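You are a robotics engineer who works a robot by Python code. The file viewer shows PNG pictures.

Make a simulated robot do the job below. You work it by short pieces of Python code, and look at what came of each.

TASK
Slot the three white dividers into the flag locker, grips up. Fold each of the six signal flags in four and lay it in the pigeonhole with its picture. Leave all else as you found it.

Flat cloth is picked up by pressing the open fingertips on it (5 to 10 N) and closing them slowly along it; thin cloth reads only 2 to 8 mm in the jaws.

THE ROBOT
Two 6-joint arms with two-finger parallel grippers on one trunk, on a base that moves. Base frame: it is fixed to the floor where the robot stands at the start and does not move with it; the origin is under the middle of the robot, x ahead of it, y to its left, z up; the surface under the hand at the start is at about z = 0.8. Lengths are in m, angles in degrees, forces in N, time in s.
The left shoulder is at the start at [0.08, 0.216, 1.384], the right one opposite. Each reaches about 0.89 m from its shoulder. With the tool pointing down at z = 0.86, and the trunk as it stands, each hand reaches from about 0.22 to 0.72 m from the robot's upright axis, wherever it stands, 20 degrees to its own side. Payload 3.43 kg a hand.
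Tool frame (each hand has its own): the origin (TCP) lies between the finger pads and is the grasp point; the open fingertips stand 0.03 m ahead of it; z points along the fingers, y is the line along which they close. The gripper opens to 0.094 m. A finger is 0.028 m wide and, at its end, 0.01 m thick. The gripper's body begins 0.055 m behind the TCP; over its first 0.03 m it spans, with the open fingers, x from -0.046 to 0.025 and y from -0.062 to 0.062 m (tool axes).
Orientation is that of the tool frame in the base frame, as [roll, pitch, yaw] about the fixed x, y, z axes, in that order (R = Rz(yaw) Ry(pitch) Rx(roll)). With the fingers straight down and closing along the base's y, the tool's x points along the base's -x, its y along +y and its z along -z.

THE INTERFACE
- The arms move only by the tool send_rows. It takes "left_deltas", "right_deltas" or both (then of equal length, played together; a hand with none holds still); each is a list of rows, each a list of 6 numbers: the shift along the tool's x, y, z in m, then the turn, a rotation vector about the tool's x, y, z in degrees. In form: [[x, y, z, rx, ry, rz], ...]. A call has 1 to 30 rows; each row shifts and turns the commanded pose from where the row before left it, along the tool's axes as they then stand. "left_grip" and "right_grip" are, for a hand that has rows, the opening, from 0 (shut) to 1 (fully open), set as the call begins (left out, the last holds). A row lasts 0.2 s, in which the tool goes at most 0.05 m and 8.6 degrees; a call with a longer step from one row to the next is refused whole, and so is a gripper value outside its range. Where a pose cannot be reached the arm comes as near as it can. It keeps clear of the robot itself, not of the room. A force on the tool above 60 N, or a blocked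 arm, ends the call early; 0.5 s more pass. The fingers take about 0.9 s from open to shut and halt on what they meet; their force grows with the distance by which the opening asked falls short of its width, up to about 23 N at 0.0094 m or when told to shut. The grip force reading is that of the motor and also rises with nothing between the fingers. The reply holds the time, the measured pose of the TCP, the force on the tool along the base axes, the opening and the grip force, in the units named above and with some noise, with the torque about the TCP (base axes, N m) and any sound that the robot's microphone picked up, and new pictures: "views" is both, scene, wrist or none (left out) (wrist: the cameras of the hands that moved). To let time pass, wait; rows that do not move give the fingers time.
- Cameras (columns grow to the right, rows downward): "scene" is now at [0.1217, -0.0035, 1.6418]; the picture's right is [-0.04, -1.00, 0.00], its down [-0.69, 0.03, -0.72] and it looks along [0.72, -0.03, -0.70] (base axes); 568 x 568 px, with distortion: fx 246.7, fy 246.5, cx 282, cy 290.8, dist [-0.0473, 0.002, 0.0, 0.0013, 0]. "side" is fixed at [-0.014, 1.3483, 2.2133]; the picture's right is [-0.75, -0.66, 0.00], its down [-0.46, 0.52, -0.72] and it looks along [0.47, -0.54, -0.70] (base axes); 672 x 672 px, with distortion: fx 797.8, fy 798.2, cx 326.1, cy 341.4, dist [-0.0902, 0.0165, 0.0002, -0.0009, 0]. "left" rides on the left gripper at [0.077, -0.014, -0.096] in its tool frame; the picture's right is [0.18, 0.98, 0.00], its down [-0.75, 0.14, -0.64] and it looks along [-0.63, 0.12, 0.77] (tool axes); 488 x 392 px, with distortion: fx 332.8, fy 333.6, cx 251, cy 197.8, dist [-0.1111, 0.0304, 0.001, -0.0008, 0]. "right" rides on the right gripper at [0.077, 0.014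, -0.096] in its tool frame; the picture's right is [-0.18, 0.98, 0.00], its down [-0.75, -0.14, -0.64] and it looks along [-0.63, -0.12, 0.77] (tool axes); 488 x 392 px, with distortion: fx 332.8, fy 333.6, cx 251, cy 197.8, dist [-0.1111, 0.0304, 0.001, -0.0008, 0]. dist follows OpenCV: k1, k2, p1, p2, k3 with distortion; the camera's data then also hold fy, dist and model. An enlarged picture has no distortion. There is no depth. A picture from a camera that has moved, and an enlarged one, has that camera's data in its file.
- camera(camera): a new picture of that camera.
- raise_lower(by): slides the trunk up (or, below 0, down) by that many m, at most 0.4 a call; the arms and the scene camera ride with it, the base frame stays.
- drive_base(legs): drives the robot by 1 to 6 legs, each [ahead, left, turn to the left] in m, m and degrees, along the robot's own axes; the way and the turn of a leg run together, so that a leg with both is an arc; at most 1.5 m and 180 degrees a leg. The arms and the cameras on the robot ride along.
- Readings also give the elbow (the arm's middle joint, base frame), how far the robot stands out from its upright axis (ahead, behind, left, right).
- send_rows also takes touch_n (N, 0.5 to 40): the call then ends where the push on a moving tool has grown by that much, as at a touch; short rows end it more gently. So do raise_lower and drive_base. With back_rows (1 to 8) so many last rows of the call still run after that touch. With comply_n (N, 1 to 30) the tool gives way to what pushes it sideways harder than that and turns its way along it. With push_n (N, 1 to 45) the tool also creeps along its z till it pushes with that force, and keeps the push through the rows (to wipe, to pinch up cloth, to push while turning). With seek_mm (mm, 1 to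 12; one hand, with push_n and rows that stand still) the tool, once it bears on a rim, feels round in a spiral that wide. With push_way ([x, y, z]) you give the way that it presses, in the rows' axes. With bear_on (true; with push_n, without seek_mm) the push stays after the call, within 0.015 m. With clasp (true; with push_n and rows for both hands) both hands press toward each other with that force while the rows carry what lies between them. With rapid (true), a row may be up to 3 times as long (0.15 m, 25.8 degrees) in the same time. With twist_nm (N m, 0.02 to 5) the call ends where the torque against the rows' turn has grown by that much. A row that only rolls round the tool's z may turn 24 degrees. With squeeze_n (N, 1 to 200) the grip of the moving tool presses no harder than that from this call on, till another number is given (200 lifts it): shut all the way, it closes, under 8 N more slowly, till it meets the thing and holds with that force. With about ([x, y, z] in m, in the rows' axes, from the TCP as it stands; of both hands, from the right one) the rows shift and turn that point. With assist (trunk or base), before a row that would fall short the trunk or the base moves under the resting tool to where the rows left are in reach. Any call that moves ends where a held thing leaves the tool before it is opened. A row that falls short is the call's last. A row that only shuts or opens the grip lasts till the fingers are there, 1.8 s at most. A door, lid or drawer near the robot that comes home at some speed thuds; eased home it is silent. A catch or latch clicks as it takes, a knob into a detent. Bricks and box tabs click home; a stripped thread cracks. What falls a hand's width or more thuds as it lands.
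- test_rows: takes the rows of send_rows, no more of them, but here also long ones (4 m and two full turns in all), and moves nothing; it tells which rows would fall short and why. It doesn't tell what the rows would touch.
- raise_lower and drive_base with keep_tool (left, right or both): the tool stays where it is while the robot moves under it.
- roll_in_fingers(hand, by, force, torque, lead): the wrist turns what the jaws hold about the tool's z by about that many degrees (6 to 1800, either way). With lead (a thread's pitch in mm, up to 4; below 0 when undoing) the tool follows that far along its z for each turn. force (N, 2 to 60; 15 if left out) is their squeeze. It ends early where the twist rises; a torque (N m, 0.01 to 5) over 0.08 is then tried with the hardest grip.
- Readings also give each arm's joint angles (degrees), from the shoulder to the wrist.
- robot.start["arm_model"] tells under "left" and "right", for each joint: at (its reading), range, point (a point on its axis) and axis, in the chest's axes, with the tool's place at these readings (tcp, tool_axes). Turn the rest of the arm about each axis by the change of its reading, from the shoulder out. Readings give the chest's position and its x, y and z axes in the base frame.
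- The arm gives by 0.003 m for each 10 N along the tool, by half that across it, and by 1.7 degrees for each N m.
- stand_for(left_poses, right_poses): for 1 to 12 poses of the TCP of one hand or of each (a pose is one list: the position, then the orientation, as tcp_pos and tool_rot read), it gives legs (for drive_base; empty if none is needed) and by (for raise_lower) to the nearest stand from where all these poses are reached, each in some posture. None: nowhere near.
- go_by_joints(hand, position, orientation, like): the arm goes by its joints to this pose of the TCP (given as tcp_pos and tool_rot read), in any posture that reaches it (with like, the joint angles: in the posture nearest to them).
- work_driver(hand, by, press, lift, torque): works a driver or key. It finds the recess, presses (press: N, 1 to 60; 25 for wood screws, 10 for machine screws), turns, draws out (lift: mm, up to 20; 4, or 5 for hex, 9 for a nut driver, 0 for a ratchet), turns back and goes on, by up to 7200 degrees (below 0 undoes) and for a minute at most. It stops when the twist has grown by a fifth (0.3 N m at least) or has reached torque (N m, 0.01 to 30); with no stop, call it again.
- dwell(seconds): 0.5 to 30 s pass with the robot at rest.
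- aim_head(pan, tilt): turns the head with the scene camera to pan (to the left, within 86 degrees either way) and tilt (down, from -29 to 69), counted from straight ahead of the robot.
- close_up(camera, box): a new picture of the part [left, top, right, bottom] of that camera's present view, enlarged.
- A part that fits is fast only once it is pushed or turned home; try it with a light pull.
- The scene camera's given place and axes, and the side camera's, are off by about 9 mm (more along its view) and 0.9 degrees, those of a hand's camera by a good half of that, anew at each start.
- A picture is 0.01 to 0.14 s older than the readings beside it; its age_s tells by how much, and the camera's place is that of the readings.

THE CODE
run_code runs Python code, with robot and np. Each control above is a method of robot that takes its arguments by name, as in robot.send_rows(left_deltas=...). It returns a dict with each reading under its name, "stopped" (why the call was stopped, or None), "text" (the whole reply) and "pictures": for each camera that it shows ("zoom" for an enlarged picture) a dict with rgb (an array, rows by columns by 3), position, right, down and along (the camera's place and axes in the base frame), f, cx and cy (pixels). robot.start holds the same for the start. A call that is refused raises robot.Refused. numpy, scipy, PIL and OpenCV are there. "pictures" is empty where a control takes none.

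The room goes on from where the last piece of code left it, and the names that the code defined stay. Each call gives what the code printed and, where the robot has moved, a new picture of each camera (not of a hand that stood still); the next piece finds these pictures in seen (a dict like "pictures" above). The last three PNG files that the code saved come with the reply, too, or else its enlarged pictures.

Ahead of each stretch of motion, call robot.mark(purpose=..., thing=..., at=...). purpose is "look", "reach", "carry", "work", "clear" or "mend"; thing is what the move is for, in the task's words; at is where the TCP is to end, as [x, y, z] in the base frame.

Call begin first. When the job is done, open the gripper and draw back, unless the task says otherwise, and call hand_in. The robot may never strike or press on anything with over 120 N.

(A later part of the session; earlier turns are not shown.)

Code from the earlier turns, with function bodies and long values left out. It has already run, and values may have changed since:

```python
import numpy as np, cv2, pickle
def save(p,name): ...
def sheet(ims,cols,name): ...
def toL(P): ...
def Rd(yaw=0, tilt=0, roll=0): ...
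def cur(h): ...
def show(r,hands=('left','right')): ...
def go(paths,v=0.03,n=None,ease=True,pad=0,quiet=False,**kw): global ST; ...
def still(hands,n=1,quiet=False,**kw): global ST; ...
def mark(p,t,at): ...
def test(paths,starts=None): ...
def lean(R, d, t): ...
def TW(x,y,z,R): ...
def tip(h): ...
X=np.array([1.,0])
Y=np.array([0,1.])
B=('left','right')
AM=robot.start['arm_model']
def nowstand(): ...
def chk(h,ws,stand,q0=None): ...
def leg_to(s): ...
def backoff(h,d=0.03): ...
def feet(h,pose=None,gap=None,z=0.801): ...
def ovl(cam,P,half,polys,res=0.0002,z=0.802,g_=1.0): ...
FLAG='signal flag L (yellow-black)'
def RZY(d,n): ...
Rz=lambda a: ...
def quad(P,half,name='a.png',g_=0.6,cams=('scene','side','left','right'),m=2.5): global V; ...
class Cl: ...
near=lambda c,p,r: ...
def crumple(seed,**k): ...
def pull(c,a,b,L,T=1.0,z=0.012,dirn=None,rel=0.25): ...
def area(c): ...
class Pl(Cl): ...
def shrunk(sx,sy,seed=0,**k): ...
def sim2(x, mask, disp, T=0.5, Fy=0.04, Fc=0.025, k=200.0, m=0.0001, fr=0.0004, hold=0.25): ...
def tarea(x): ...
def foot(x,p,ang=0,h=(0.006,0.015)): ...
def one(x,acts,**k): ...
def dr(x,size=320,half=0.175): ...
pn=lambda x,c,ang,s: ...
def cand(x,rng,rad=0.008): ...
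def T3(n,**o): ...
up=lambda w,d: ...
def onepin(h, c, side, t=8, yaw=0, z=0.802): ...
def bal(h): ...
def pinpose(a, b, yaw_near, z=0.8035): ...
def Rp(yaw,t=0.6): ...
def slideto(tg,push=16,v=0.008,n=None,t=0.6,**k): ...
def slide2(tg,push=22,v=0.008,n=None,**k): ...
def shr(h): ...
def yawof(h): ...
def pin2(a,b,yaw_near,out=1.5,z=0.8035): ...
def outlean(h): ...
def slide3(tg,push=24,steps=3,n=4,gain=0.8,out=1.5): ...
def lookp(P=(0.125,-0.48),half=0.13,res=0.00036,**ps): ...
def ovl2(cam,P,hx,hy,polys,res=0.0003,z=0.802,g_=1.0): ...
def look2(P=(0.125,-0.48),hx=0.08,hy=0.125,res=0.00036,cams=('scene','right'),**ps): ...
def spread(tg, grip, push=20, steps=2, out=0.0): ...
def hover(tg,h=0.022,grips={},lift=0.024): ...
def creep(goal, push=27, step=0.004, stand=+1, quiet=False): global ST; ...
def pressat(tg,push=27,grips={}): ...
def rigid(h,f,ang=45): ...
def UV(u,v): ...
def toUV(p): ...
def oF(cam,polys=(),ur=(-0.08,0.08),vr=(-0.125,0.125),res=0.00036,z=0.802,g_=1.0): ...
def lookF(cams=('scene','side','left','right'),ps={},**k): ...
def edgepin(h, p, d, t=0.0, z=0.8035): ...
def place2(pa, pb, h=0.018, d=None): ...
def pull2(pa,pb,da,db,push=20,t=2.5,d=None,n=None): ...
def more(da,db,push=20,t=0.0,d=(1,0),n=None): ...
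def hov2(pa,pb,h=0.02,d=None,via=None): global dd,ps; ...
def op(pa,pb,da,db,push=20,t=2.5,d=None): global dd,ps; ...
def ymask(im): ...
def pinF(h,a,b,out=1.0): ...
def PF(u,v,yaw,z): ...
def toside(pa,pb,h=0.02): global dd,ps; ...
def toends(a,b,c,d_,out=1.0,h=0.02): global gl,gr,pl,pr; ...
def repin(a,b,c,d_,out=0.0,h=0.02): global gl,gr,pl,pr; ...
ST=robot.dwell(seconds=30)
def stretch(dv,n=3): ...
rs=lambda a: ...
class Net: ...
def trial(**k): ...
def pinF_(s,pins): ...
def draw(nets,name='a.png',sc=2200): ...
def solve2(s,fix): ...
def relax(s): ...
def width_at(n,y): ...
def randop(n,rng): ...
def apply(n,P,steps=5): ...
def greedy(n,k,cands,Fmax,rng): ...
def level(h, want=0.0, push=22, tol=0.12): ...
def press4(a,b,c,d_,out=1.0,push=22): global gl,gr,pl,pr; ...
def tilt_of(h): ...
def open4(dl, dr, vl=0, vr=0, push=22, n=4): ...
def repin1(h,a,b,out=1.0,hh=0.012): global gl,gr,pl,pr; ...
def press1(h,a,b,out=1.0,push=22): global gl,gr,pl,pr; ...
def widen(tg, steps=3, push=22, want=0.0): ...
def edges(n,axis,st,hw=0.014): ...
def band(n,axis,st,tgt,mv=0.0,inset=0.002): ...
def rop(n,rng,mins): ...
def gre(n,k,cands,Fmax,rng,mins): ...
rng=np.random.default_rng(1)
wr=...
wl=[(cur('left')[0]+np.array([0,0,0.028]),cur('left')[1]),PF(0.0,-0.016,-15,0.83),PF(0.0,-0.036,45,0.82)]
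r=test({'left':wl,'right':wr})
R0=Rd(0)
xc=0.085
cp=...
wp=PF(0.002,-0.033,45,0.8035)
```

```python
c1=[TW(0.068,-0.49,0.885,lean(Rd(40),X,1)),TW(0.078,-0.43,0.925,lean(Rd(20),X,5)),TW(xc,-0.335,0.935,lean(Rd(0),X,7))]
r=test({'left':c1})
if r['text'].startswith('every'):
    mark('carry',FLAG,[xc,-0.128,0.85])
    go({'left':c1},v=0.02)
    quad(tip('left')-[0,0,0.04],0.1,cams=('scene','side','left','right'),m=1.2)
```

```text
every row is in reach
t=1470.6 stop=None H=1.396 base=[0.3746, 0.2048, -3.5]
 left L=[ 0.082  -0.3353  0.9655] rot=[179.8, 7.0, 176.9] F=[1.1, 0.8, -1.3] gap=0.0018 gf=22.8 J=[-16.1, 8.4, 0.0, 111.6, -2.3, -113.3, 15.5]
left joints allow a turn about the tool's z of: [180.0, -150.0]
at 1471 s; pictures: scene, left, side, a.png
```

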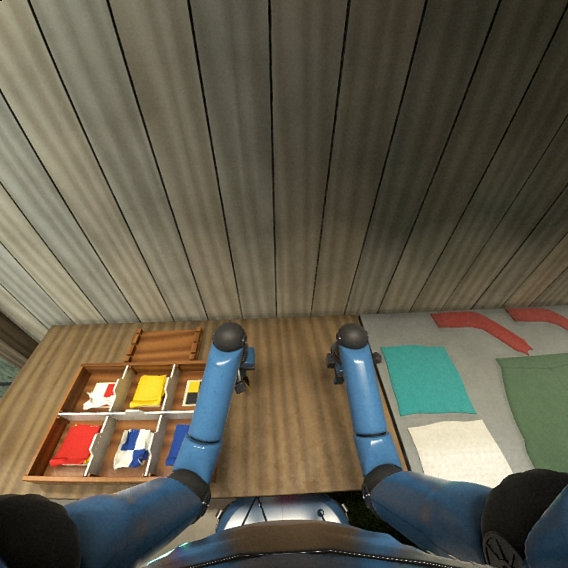

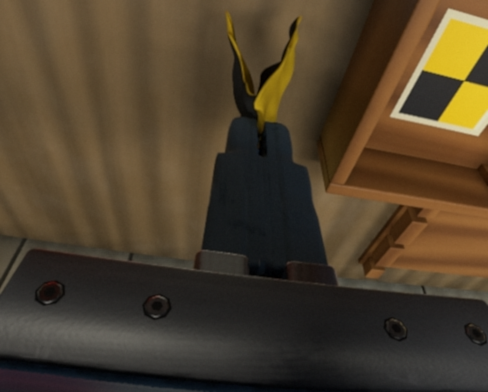

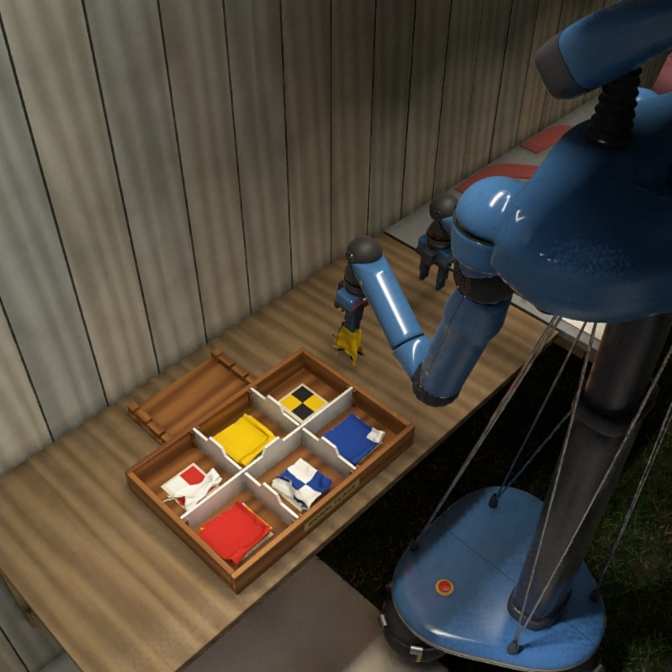

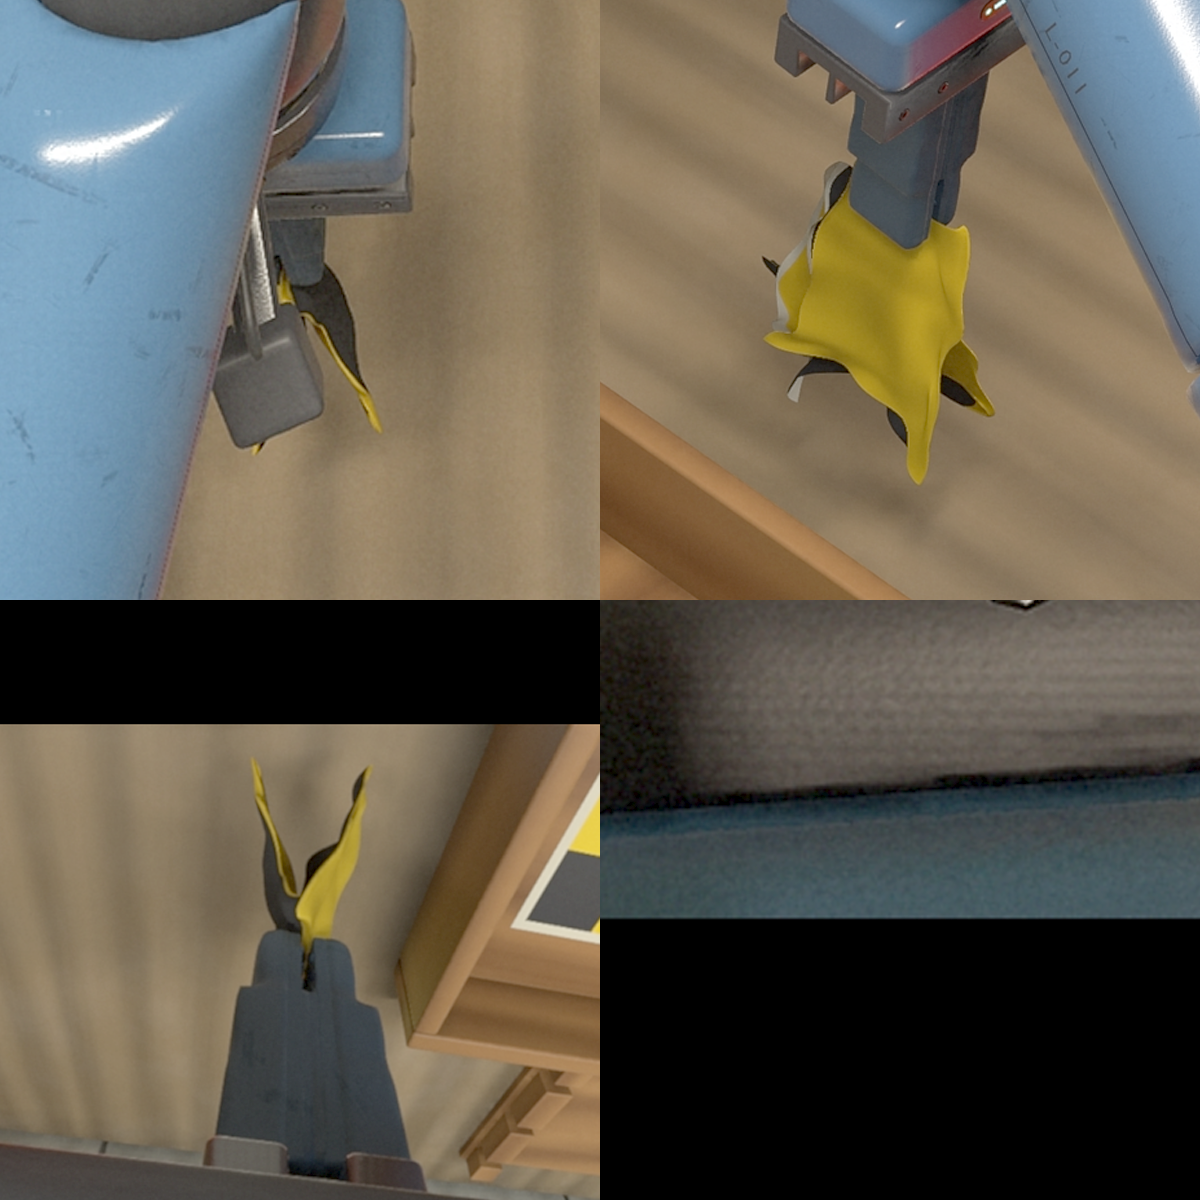

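```python
R0=Rd(0)
c2=[TW(xc,-0.28,0.918,lean(lean(R0,X,5),-Y,5)),TW(xc,-0.235,0.908,lean(lean(R0,X,3),-Y,11)),TW(xc,-0.195,0.893,lean(lean(R0,X,1),-Y,16)),TW(xc,-0.165,0.868,lean(R0,-Y,17)),TW(xc,-0.146,0.842,lean(R0,-Y,17)),TW(xc,-0.137,0.821,lean(R0,-Y,17))]
r=test({'left':c2})
if r['text'].startswith('every'):
    mark('carry',FLAG,toL(c2[-1][0]))
    go({'left':c2},v=0.016)
    quad([xc,-0.17,0.815],0.1,cams=('scene','side','left','right'),m=1.2)
```

```text
every row is in reach
t=1474.8 stop=None H=1.396 base=[0.3746, 0.2049, -3.5]
 left L=[ 0.0859 -0.1281  0.8494] rot=[-163.1, -0.1, 176.9] F=[0.2, -0.3, -0.4] gap=0.0018 gf=23.0 J=[22.1, 11.3, 0.0, 85.0, 16.0, -102.3, -19.2]
left joints allow a turn about the tool's z of: [150.0, -190.0]
at 1476 s; pictures: scene, left, side, a.png
```

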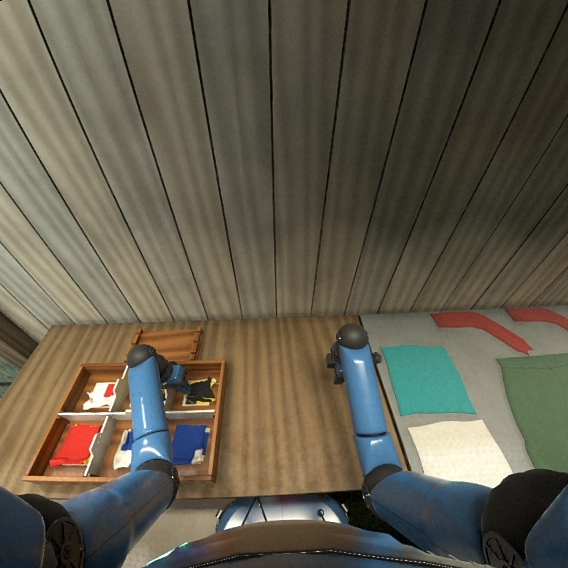

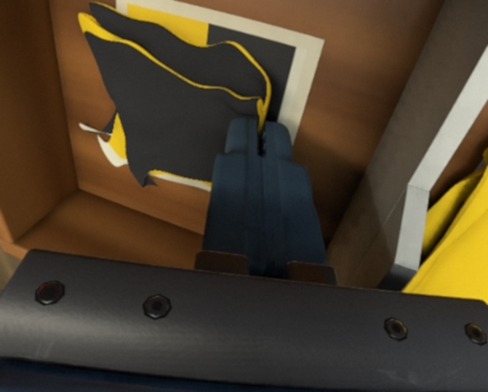

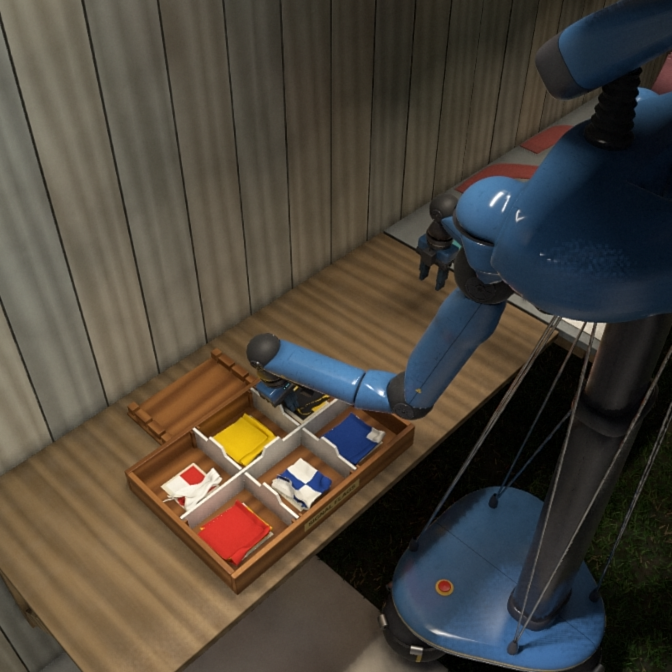

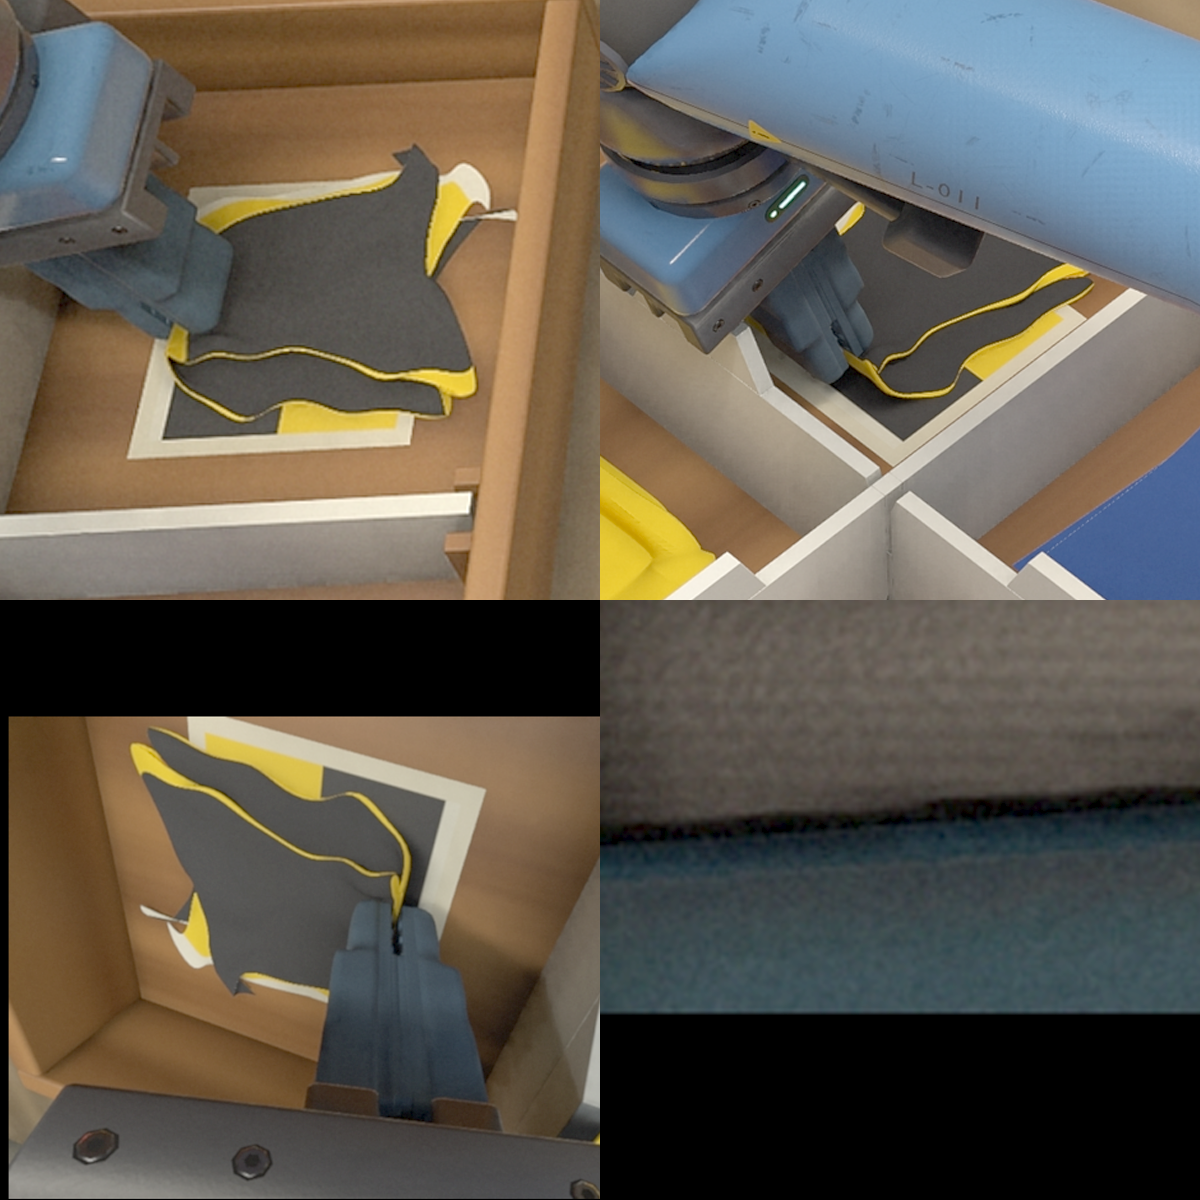

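```python
w=TW(xc,-0.129,0.816,lean(R0,-Y,13))
mark('carry',FLAG,toL(w[0]))
go({'left':[w]},v=0.008,quiet=True)
mark('clear',FLAG,[xc,-0.125,0.925])
still(['left'],2,left_grip=0.12,squeeze_n=200,quiet=True)
b=backoff('left',0.03)
wl=[b,TW(xc,-0.128,0.875,lean(Rd(-5),-Y,7)),TW(xc,-0.125,0.895,lean(Rd(-45),X,3)),TW(xc,-0.115,0.895,lean(Rd(-90),X,3))]
r=test({'left':wl})
if r['text'].startswith('every'):
    go({'left':wl[:1]},v=0.012,quiet=True)
    go({'left':wl[1:]},v=0.03,left_grip=0.45)
def lookC(P,cams=('scene','side','left','right'),ps={},half=0.095,res=0.0003,z=0.812):
    pol=sum([feet(h,ps.get(h)) for h in B],[])
    pol+=[np.array([(P[0]+a*0.081,P[1]+b*0.081,0) for a,b in((1,1),(1,-1),(-1,-1),(-1,1))])]
    sheet([ovl(c,P,half,pol,res,z=z,g_=(0.65 if c=='right' else 0.85)) for c in cams],2 if len(cams)!=3 else 3,'b.png')
CL=(0.0845,-0.1675); lookC(CL,cams=('scene','side','left'))
```

```text
every row is in reach
t=1484.4 stop=None H=1.396 base=[0.3746, 0.2048, -3.5]
 left L=[ 0.0837 -0.1151  0.9246] rot=[177.1, 0.3, 87.2] F=[0.0, -0.1, -2.6] gap=0.0428 gf=0.0 J=[16.8, 8.8, 0.0, 103.5, 1.2, -109.6, -105.8]
left joints allow a turn about the tool's z of: [60.0, -270.0]
at 1484 s; pictures: scene, left, side, b.png
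```

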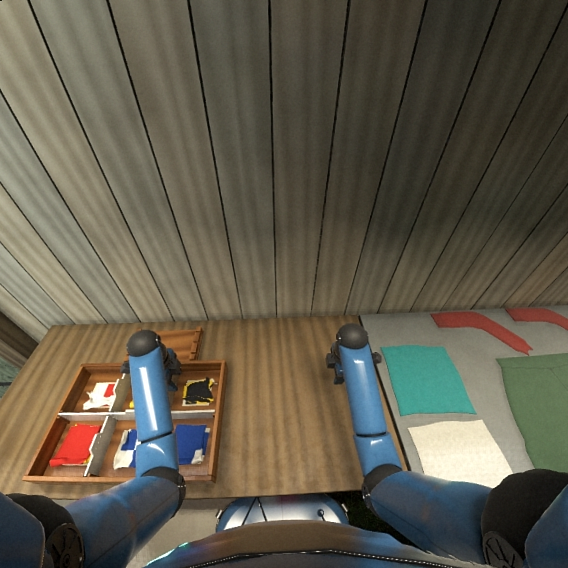

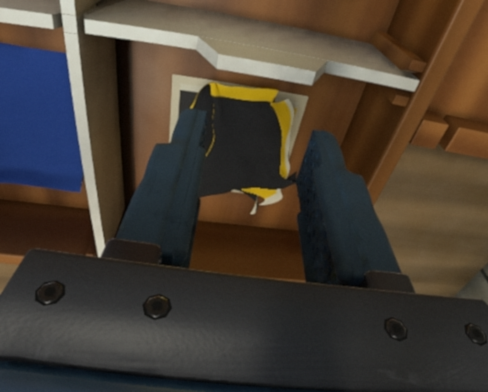

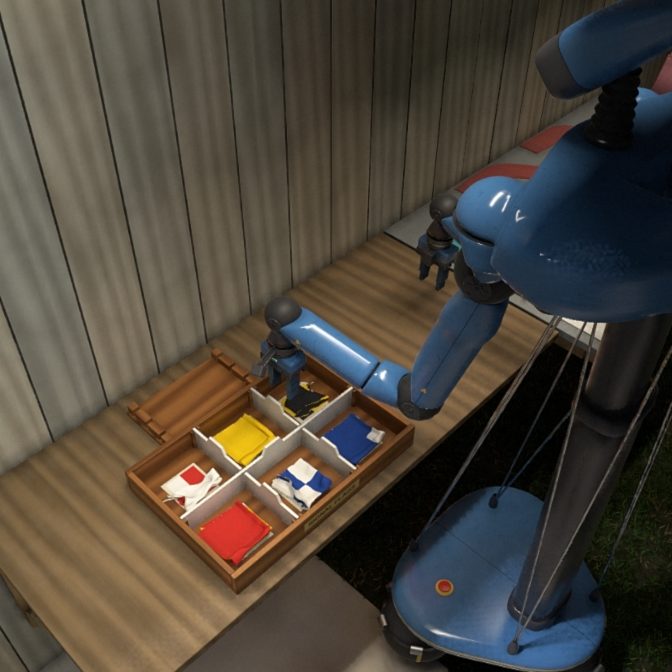

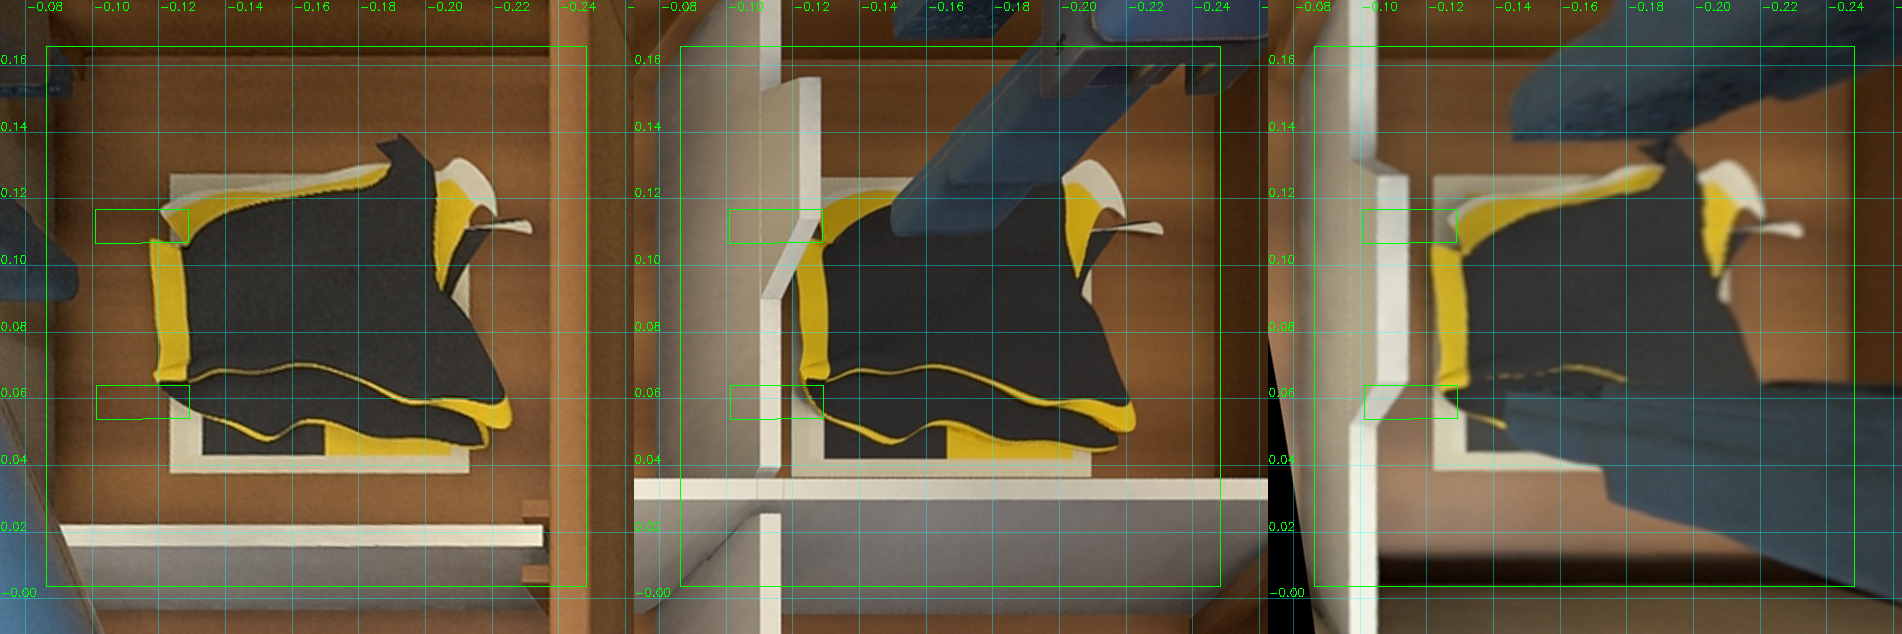

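```python
mark('mend',FLAG,toL(cur('left')[0]))
leg=leg_to((-0.391,-0.19,0.0)); print(leg)
ST=robot.drive_base(legs=[leg],keep_tool='left'); show(ST); print(nowstand())
lookC(CL,cams=('scene','side','left'))
```

```text
[-0.0013928055009674145, 0.2525474424907529, 0.38424248005493844]
t=1490.2 stop=None H=1.396 base=[0.3898, 0.4618, -3.5]
 left L=[ 0.0848 -0.1126  0.9246] rot=[177.1, 0.1, 86.8] F=[-0.3, 2.1, -0.2] gap=0.0428 gf=0.1 J=[-20.1, 10.4, 0.0, 101.3, -1.0, -109.0, -70.1]
 right L=[ 0.0831 -0.3771  0.9247] rot=[-176.2, 0.1, -92.8] F=[1.4, 0.9, 1.4] gap=0.0424 gf=0.1 J=[-3.8, 6.2, 0.0, 106.7, -0.2, -109.2, -86.9]
(np.float64(-0.39149553746469945), np.float64(-0.18508108216239996), np.float64(-0.38424248005493844), np.float64(1.3957999999999997))
at 1490 s; pictures: scene, right, side, b.png
```

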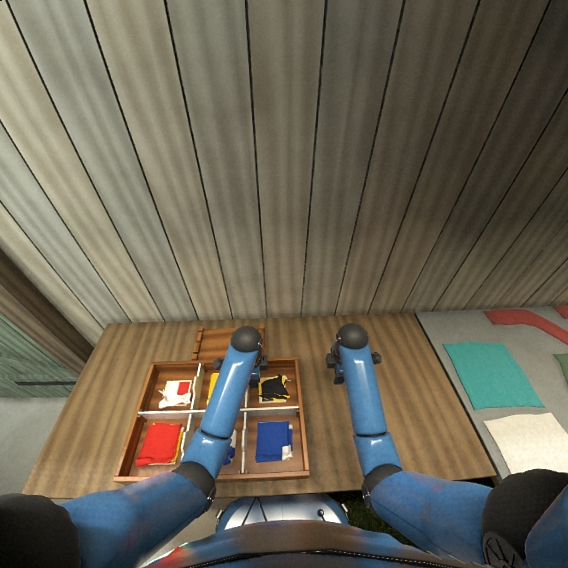

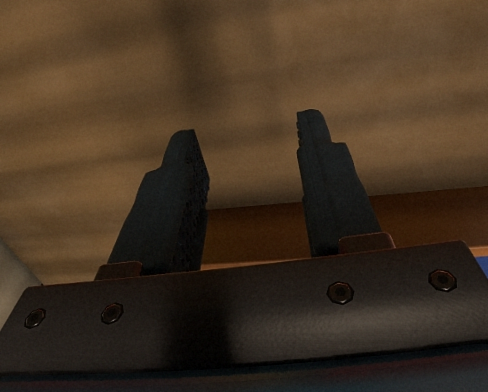

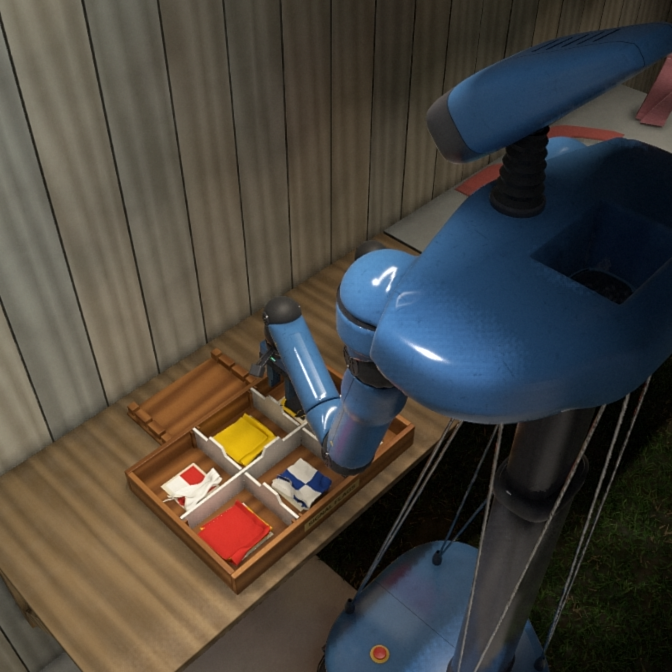

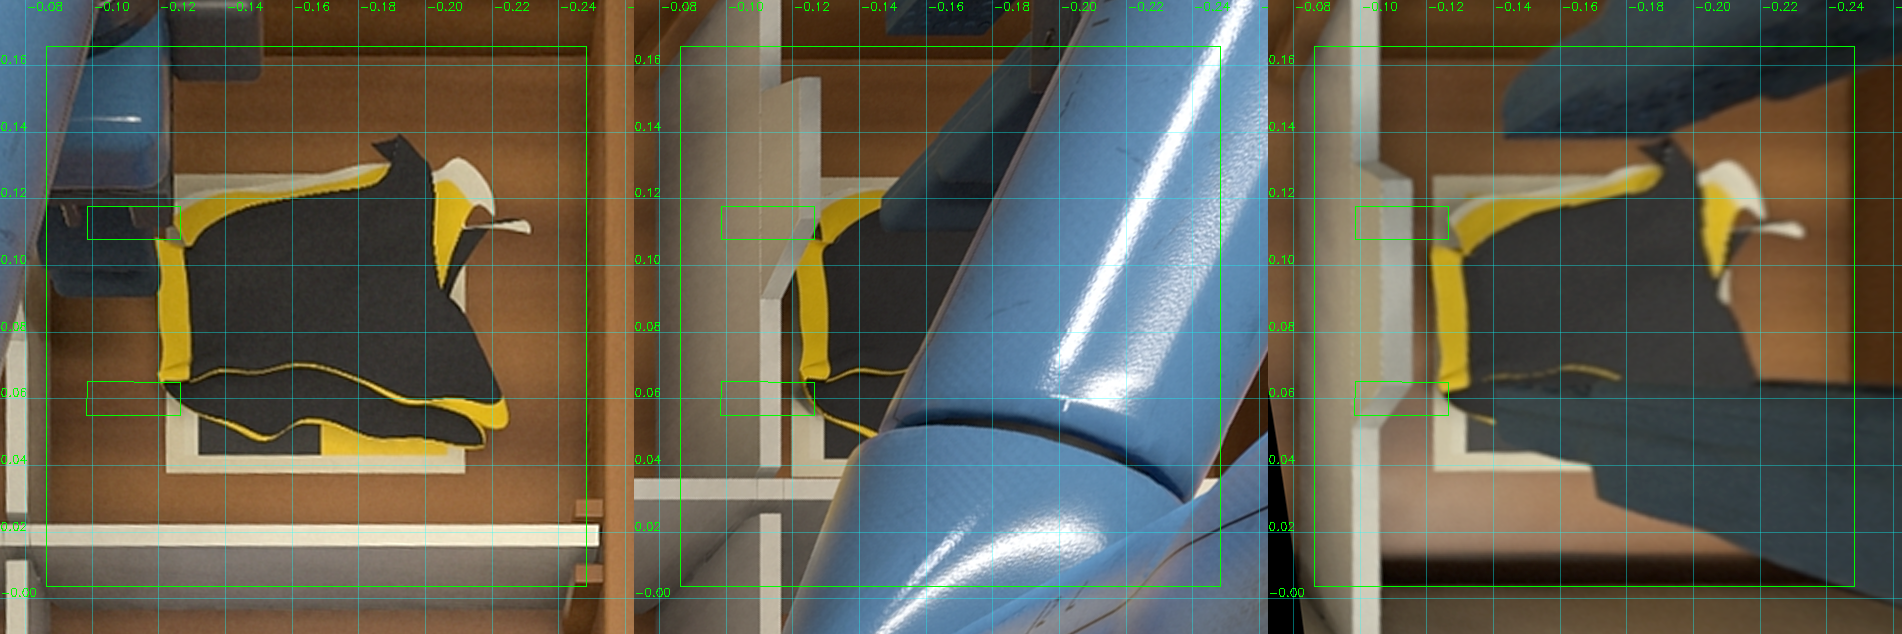

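```python
save(ovl2('scene',(0,0),0.18,0.27,[],0.0004,z=0.813,g_=0.8),'b.png')
n=Net(0.6,0.78,'alt',0.1,0.05,True,6,6,0.112,0.11); out=[]
for wid,mv in((0.085,0.02),(0.1,0.022),(0.075,0.025)):
    lo,hi=n.P[:,1].min(),n.P[:,1].max()
    P=band(n,0,hi-0.006,wid,mv,0.003)+[(np.array([0,lo+0.004]),np.pi/2,np.zeros(2))]
    m,F=apply(n,P); print(wid,mv,'F %.0f area %.0f'%(F,m.area()),np.round(m.dims(),3),np.ptp(m.P,axis=0).round(3))
    out+=[m]+gre(m,2,30,30,rng,0.105)
draw(out)
```

```text
0.085 0.02 F 12 area 63 [0.092 0.067] [0.086 0.096]
four0 [0.105 0.104 0.014] F 11 area 75 [0.092 0.069]
one0 [0.006 0.104] F 8 area 81 [0.082 0.097]
0.1 0.022 F 13 area 67 [0.093 0.068] [0.099 0.097]
four0 [0.105 0.104 0.013] F 10 area 76 [0.093 0.068]
one0 [0.005 0.104] F 8 area 81 [0.087 0.091]
0.075 0.025 F 14 area 63 [0.093 0.067] [0.078 0.099]
four0 [0.107 0.104 0.015] F 12 area 76 [0.092 0.069]
four1 [0.105 0.104 0.014] F 12 area 81 [0.092 0.071]
at 1490 s; pictures: b.png, a.png
```

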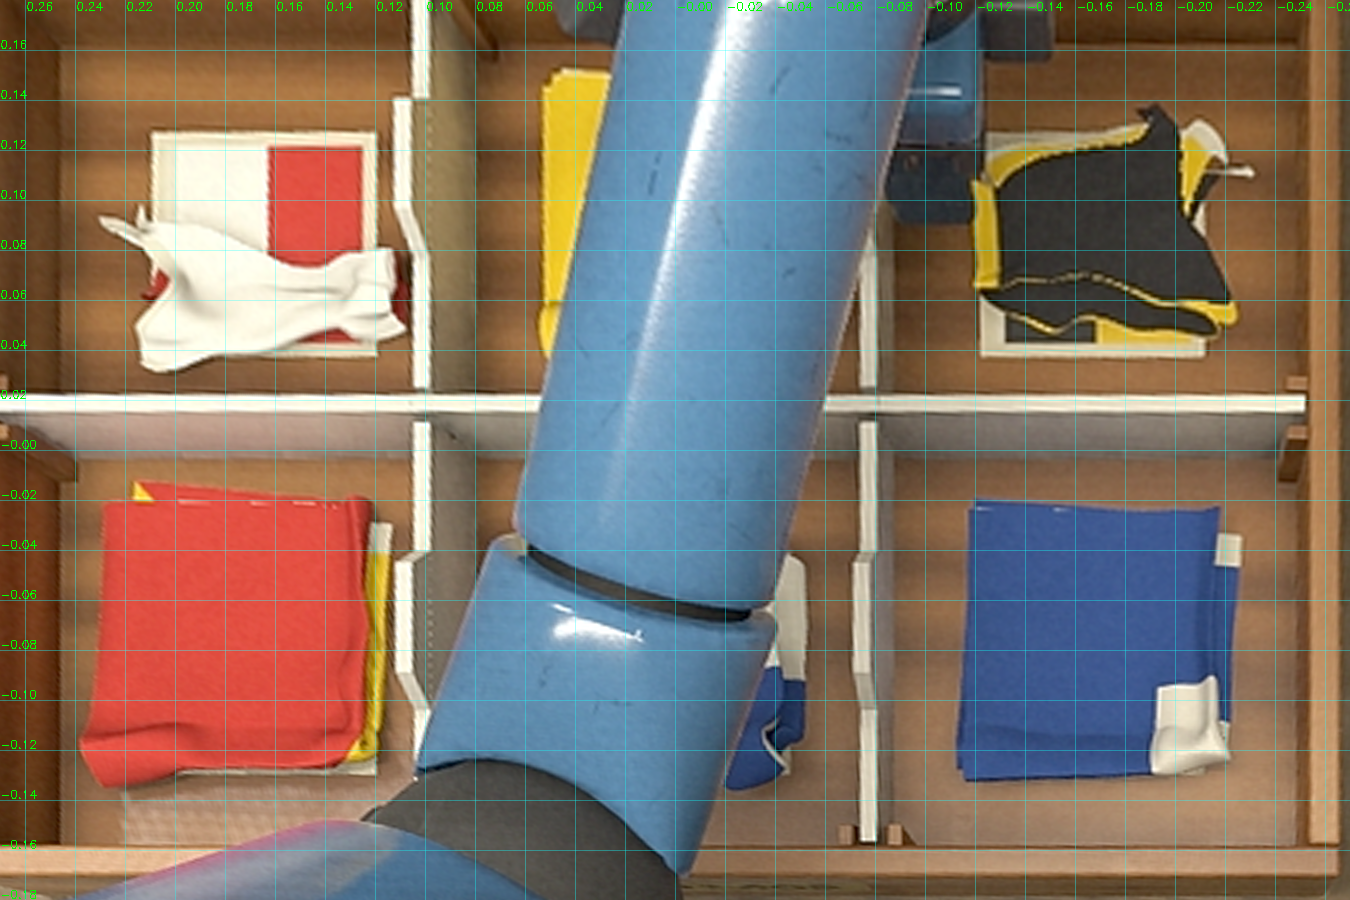

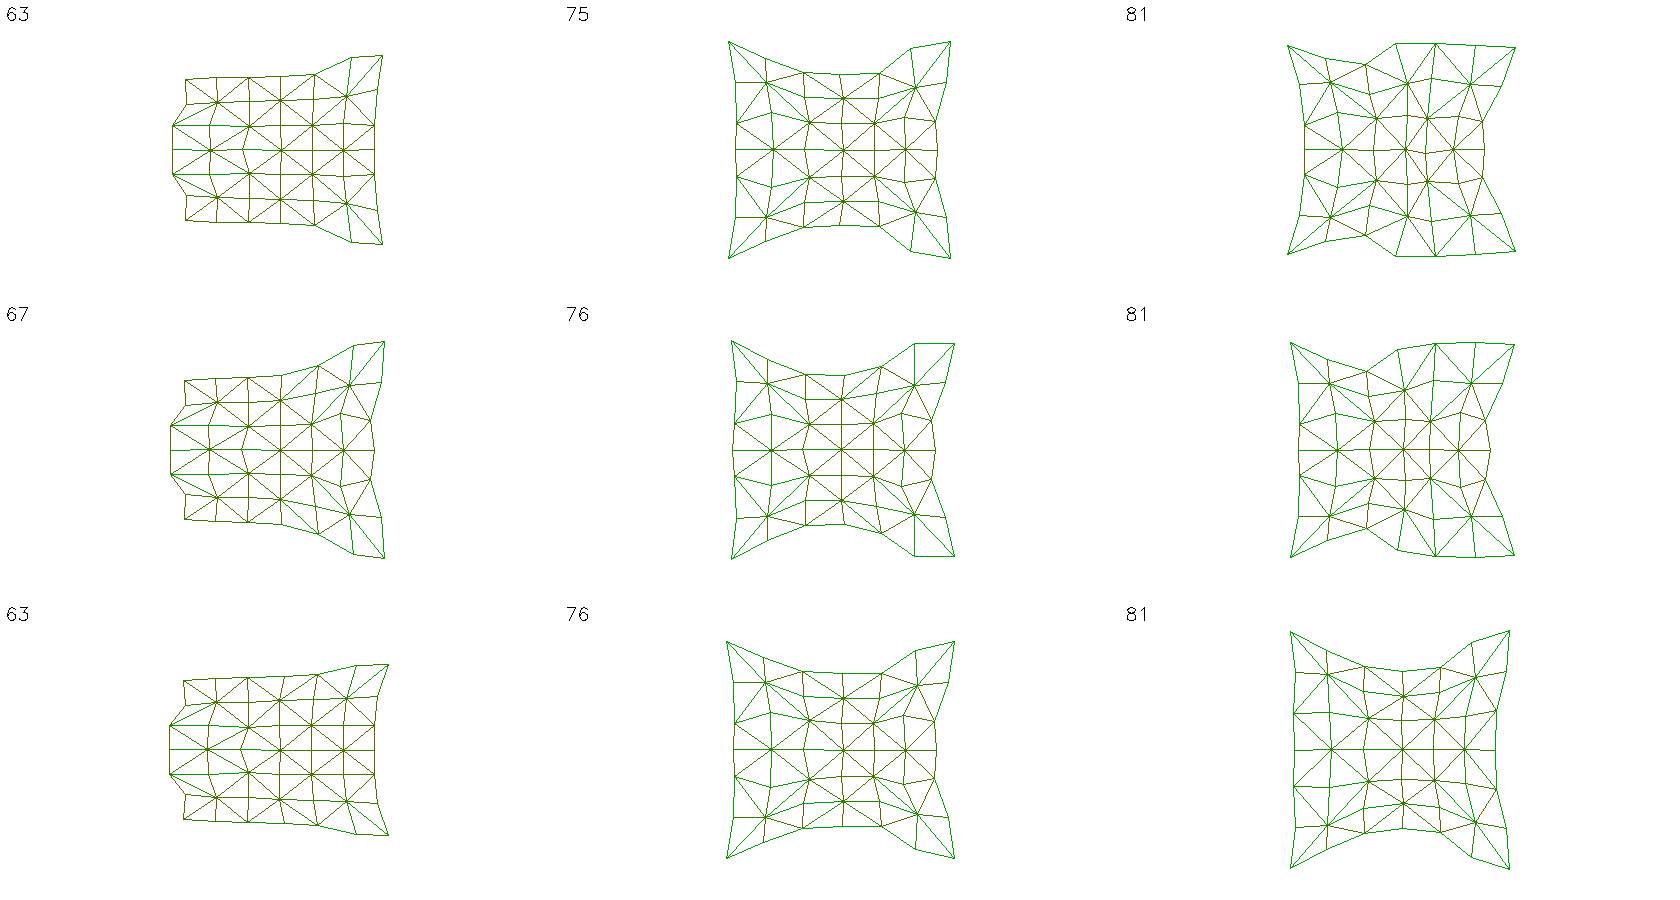

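```python
O=np.array([0.,0.]); eu=np.array([1.,0]); ev=np.array([0.,1]); ZP=0.8145
print(UV(0.1,0.2),toUV([0.1,0.2,0.8]))
def pinF(h,a,b,out=1.0): return pin2(UV(*a),UV(*b),-90 if h=='left' else 90,out,ZP)
pl,gl,yl=pinF('left',(0.069,-0.126),(0.108,-0.126),out=0.5)
pr=TW(0.085,-0.197-0.052,ZP,Rd(0))
wl=[TW(0.0885,-0.12,0.872,Rd(-90)),up(pl,0.018)]
wr=[TW(0.085,-0.32,0.895,lean(Rd(45),X,3)),TW(0.085,-0.262,0.89,lean(Rd(3),X,2)),TW(0.085,-0.254,0.862,Rd(0)),up(pr,0.018)]
r=test({'left':[cur('left'),TW(0.087,-0.115,0.89,lean(Rd(-90),X,2))]+wl,'right':wr})
if r['text'].startswith('every'):
    mark('mend',FLAG,toL(pr[0]))
    go({'left':[TW(0.086,-0.112,0.885,lean(Rd(-90),X,2)),TW(0.087,-0.115,0.865,Rd(-90)),TW(0.0885,-0.122,0.845,Rd(-90)),up(pl,0.018)],'right':wr},v=0.025,left_grip=gl,right_grip=1.0)
    lookC(CL,ps={'left':pl,'right':pr},cams=('scene','left','right'))
```

```text
[0.1 0.2] [0.1 0.2]
every row is in reach
t=1495.9 stop=None H=1.396 base=[0.3898, 0.4618, -3.4]
 left L=[ 0.0891 -0.1254  0.8624] rot=[179.9, -0.7, 86.8] F=[-0.6, 2.2, 1.2] gap=0.0288 gf=0.1 J=[-21.4, 11.8, 0.0, 88.2, -0.7, -100.2, -68.5]
 right L=[ 0.0848 -0.2491  0.8629] rot=[-179.9, -0.1, 176.8] F=[0.5, -0.6, 2.2] gap=0.0936 gf=0.0 J=[-21.1, 11.1, 0.0, 89.2, -0.1, -100.4, 20.9]
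left joints allow a turn about the tool's z of: [100.0, -240.0]
right joints allow a turn about the tool's z of: [150.0, -190.0]
at 1496 s; pictures: scene, right, left, side, b.png
```

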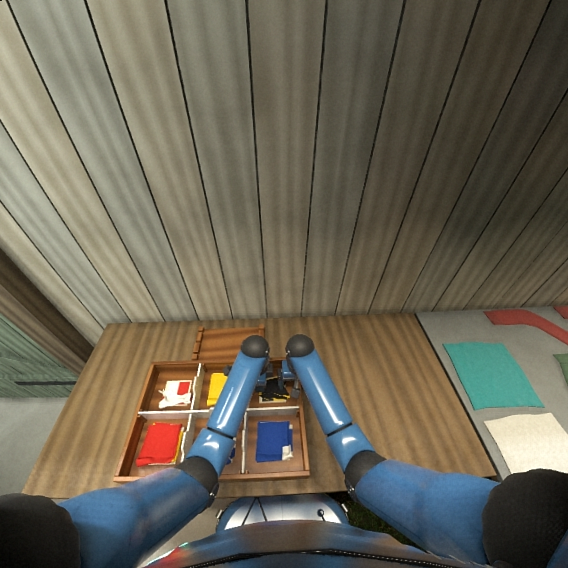

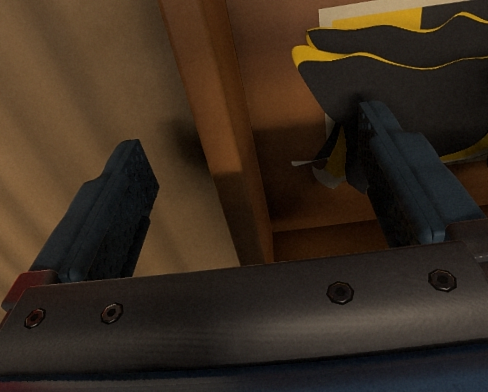

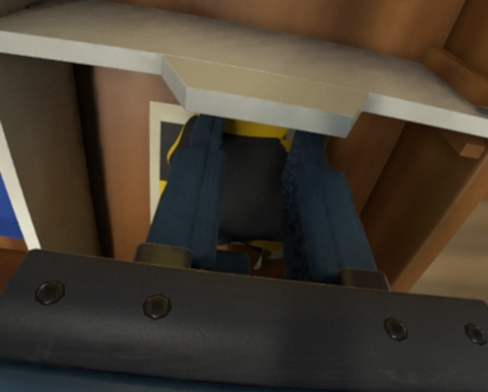

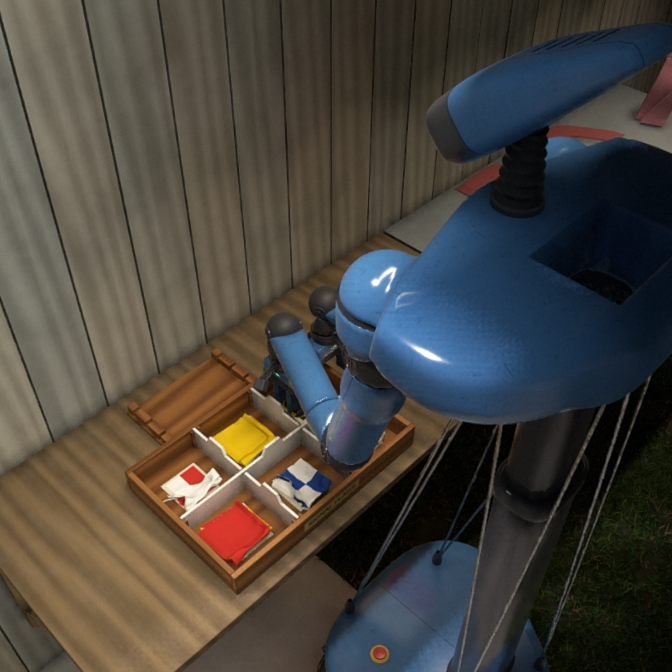

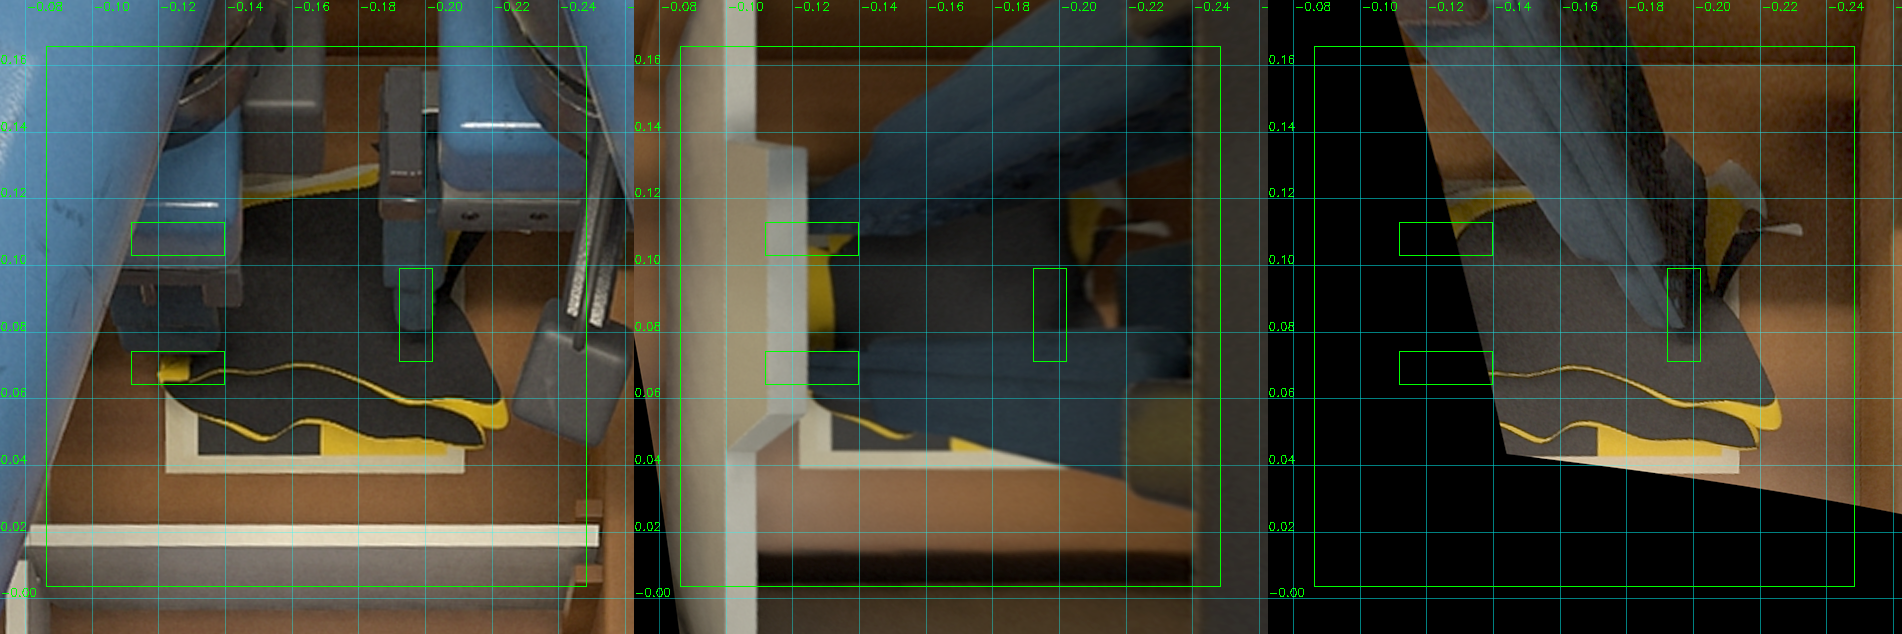

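```python
pl,gl,yl=pinF('left',(0.070,-0.126),(0.109,-0.126),out=0.5)
pr=TW(0.089,-0.197-0.052,ZP,Rd(0))
mark('mend',FLAG,toL(pl[0]))
go({'left':[pl],'right':[pr]},v=0.01,quiet=True)
still(B,4,push_n=20,quiet=True); still(['left'],2,push_n=26,quiet=True); bal('left'); print(ST['right_ft_force'],tip('right'))
widen({'left':(0.018,0.0,0.008)},steps=2,push=26)
lookC(CL,cams=('scene','left','right'))
```

```text
left F [ 0.2  7.4 24.6] load share to the far/left finger -0.89 tilt 0.20 tip [ 0.0892 -0.1269  0.8105] gap 0.0288
[-0.4, -3.7, 17.7] [ 0.0887 -0.2481  0.8096]
left Fu 4.7 Fv 0.2 Fz 24.0 off -0.015 tilt 0.30 [ 0.0888 -0.1265] 0.0372
left Fu 9.0 Fv -5.7 Fz 24.5 off -0.033 tilt -0.10 [ 0.0847 -0.1236] 0.0464
at 1501 s; pictures: scene, right, left, side, b.png
```

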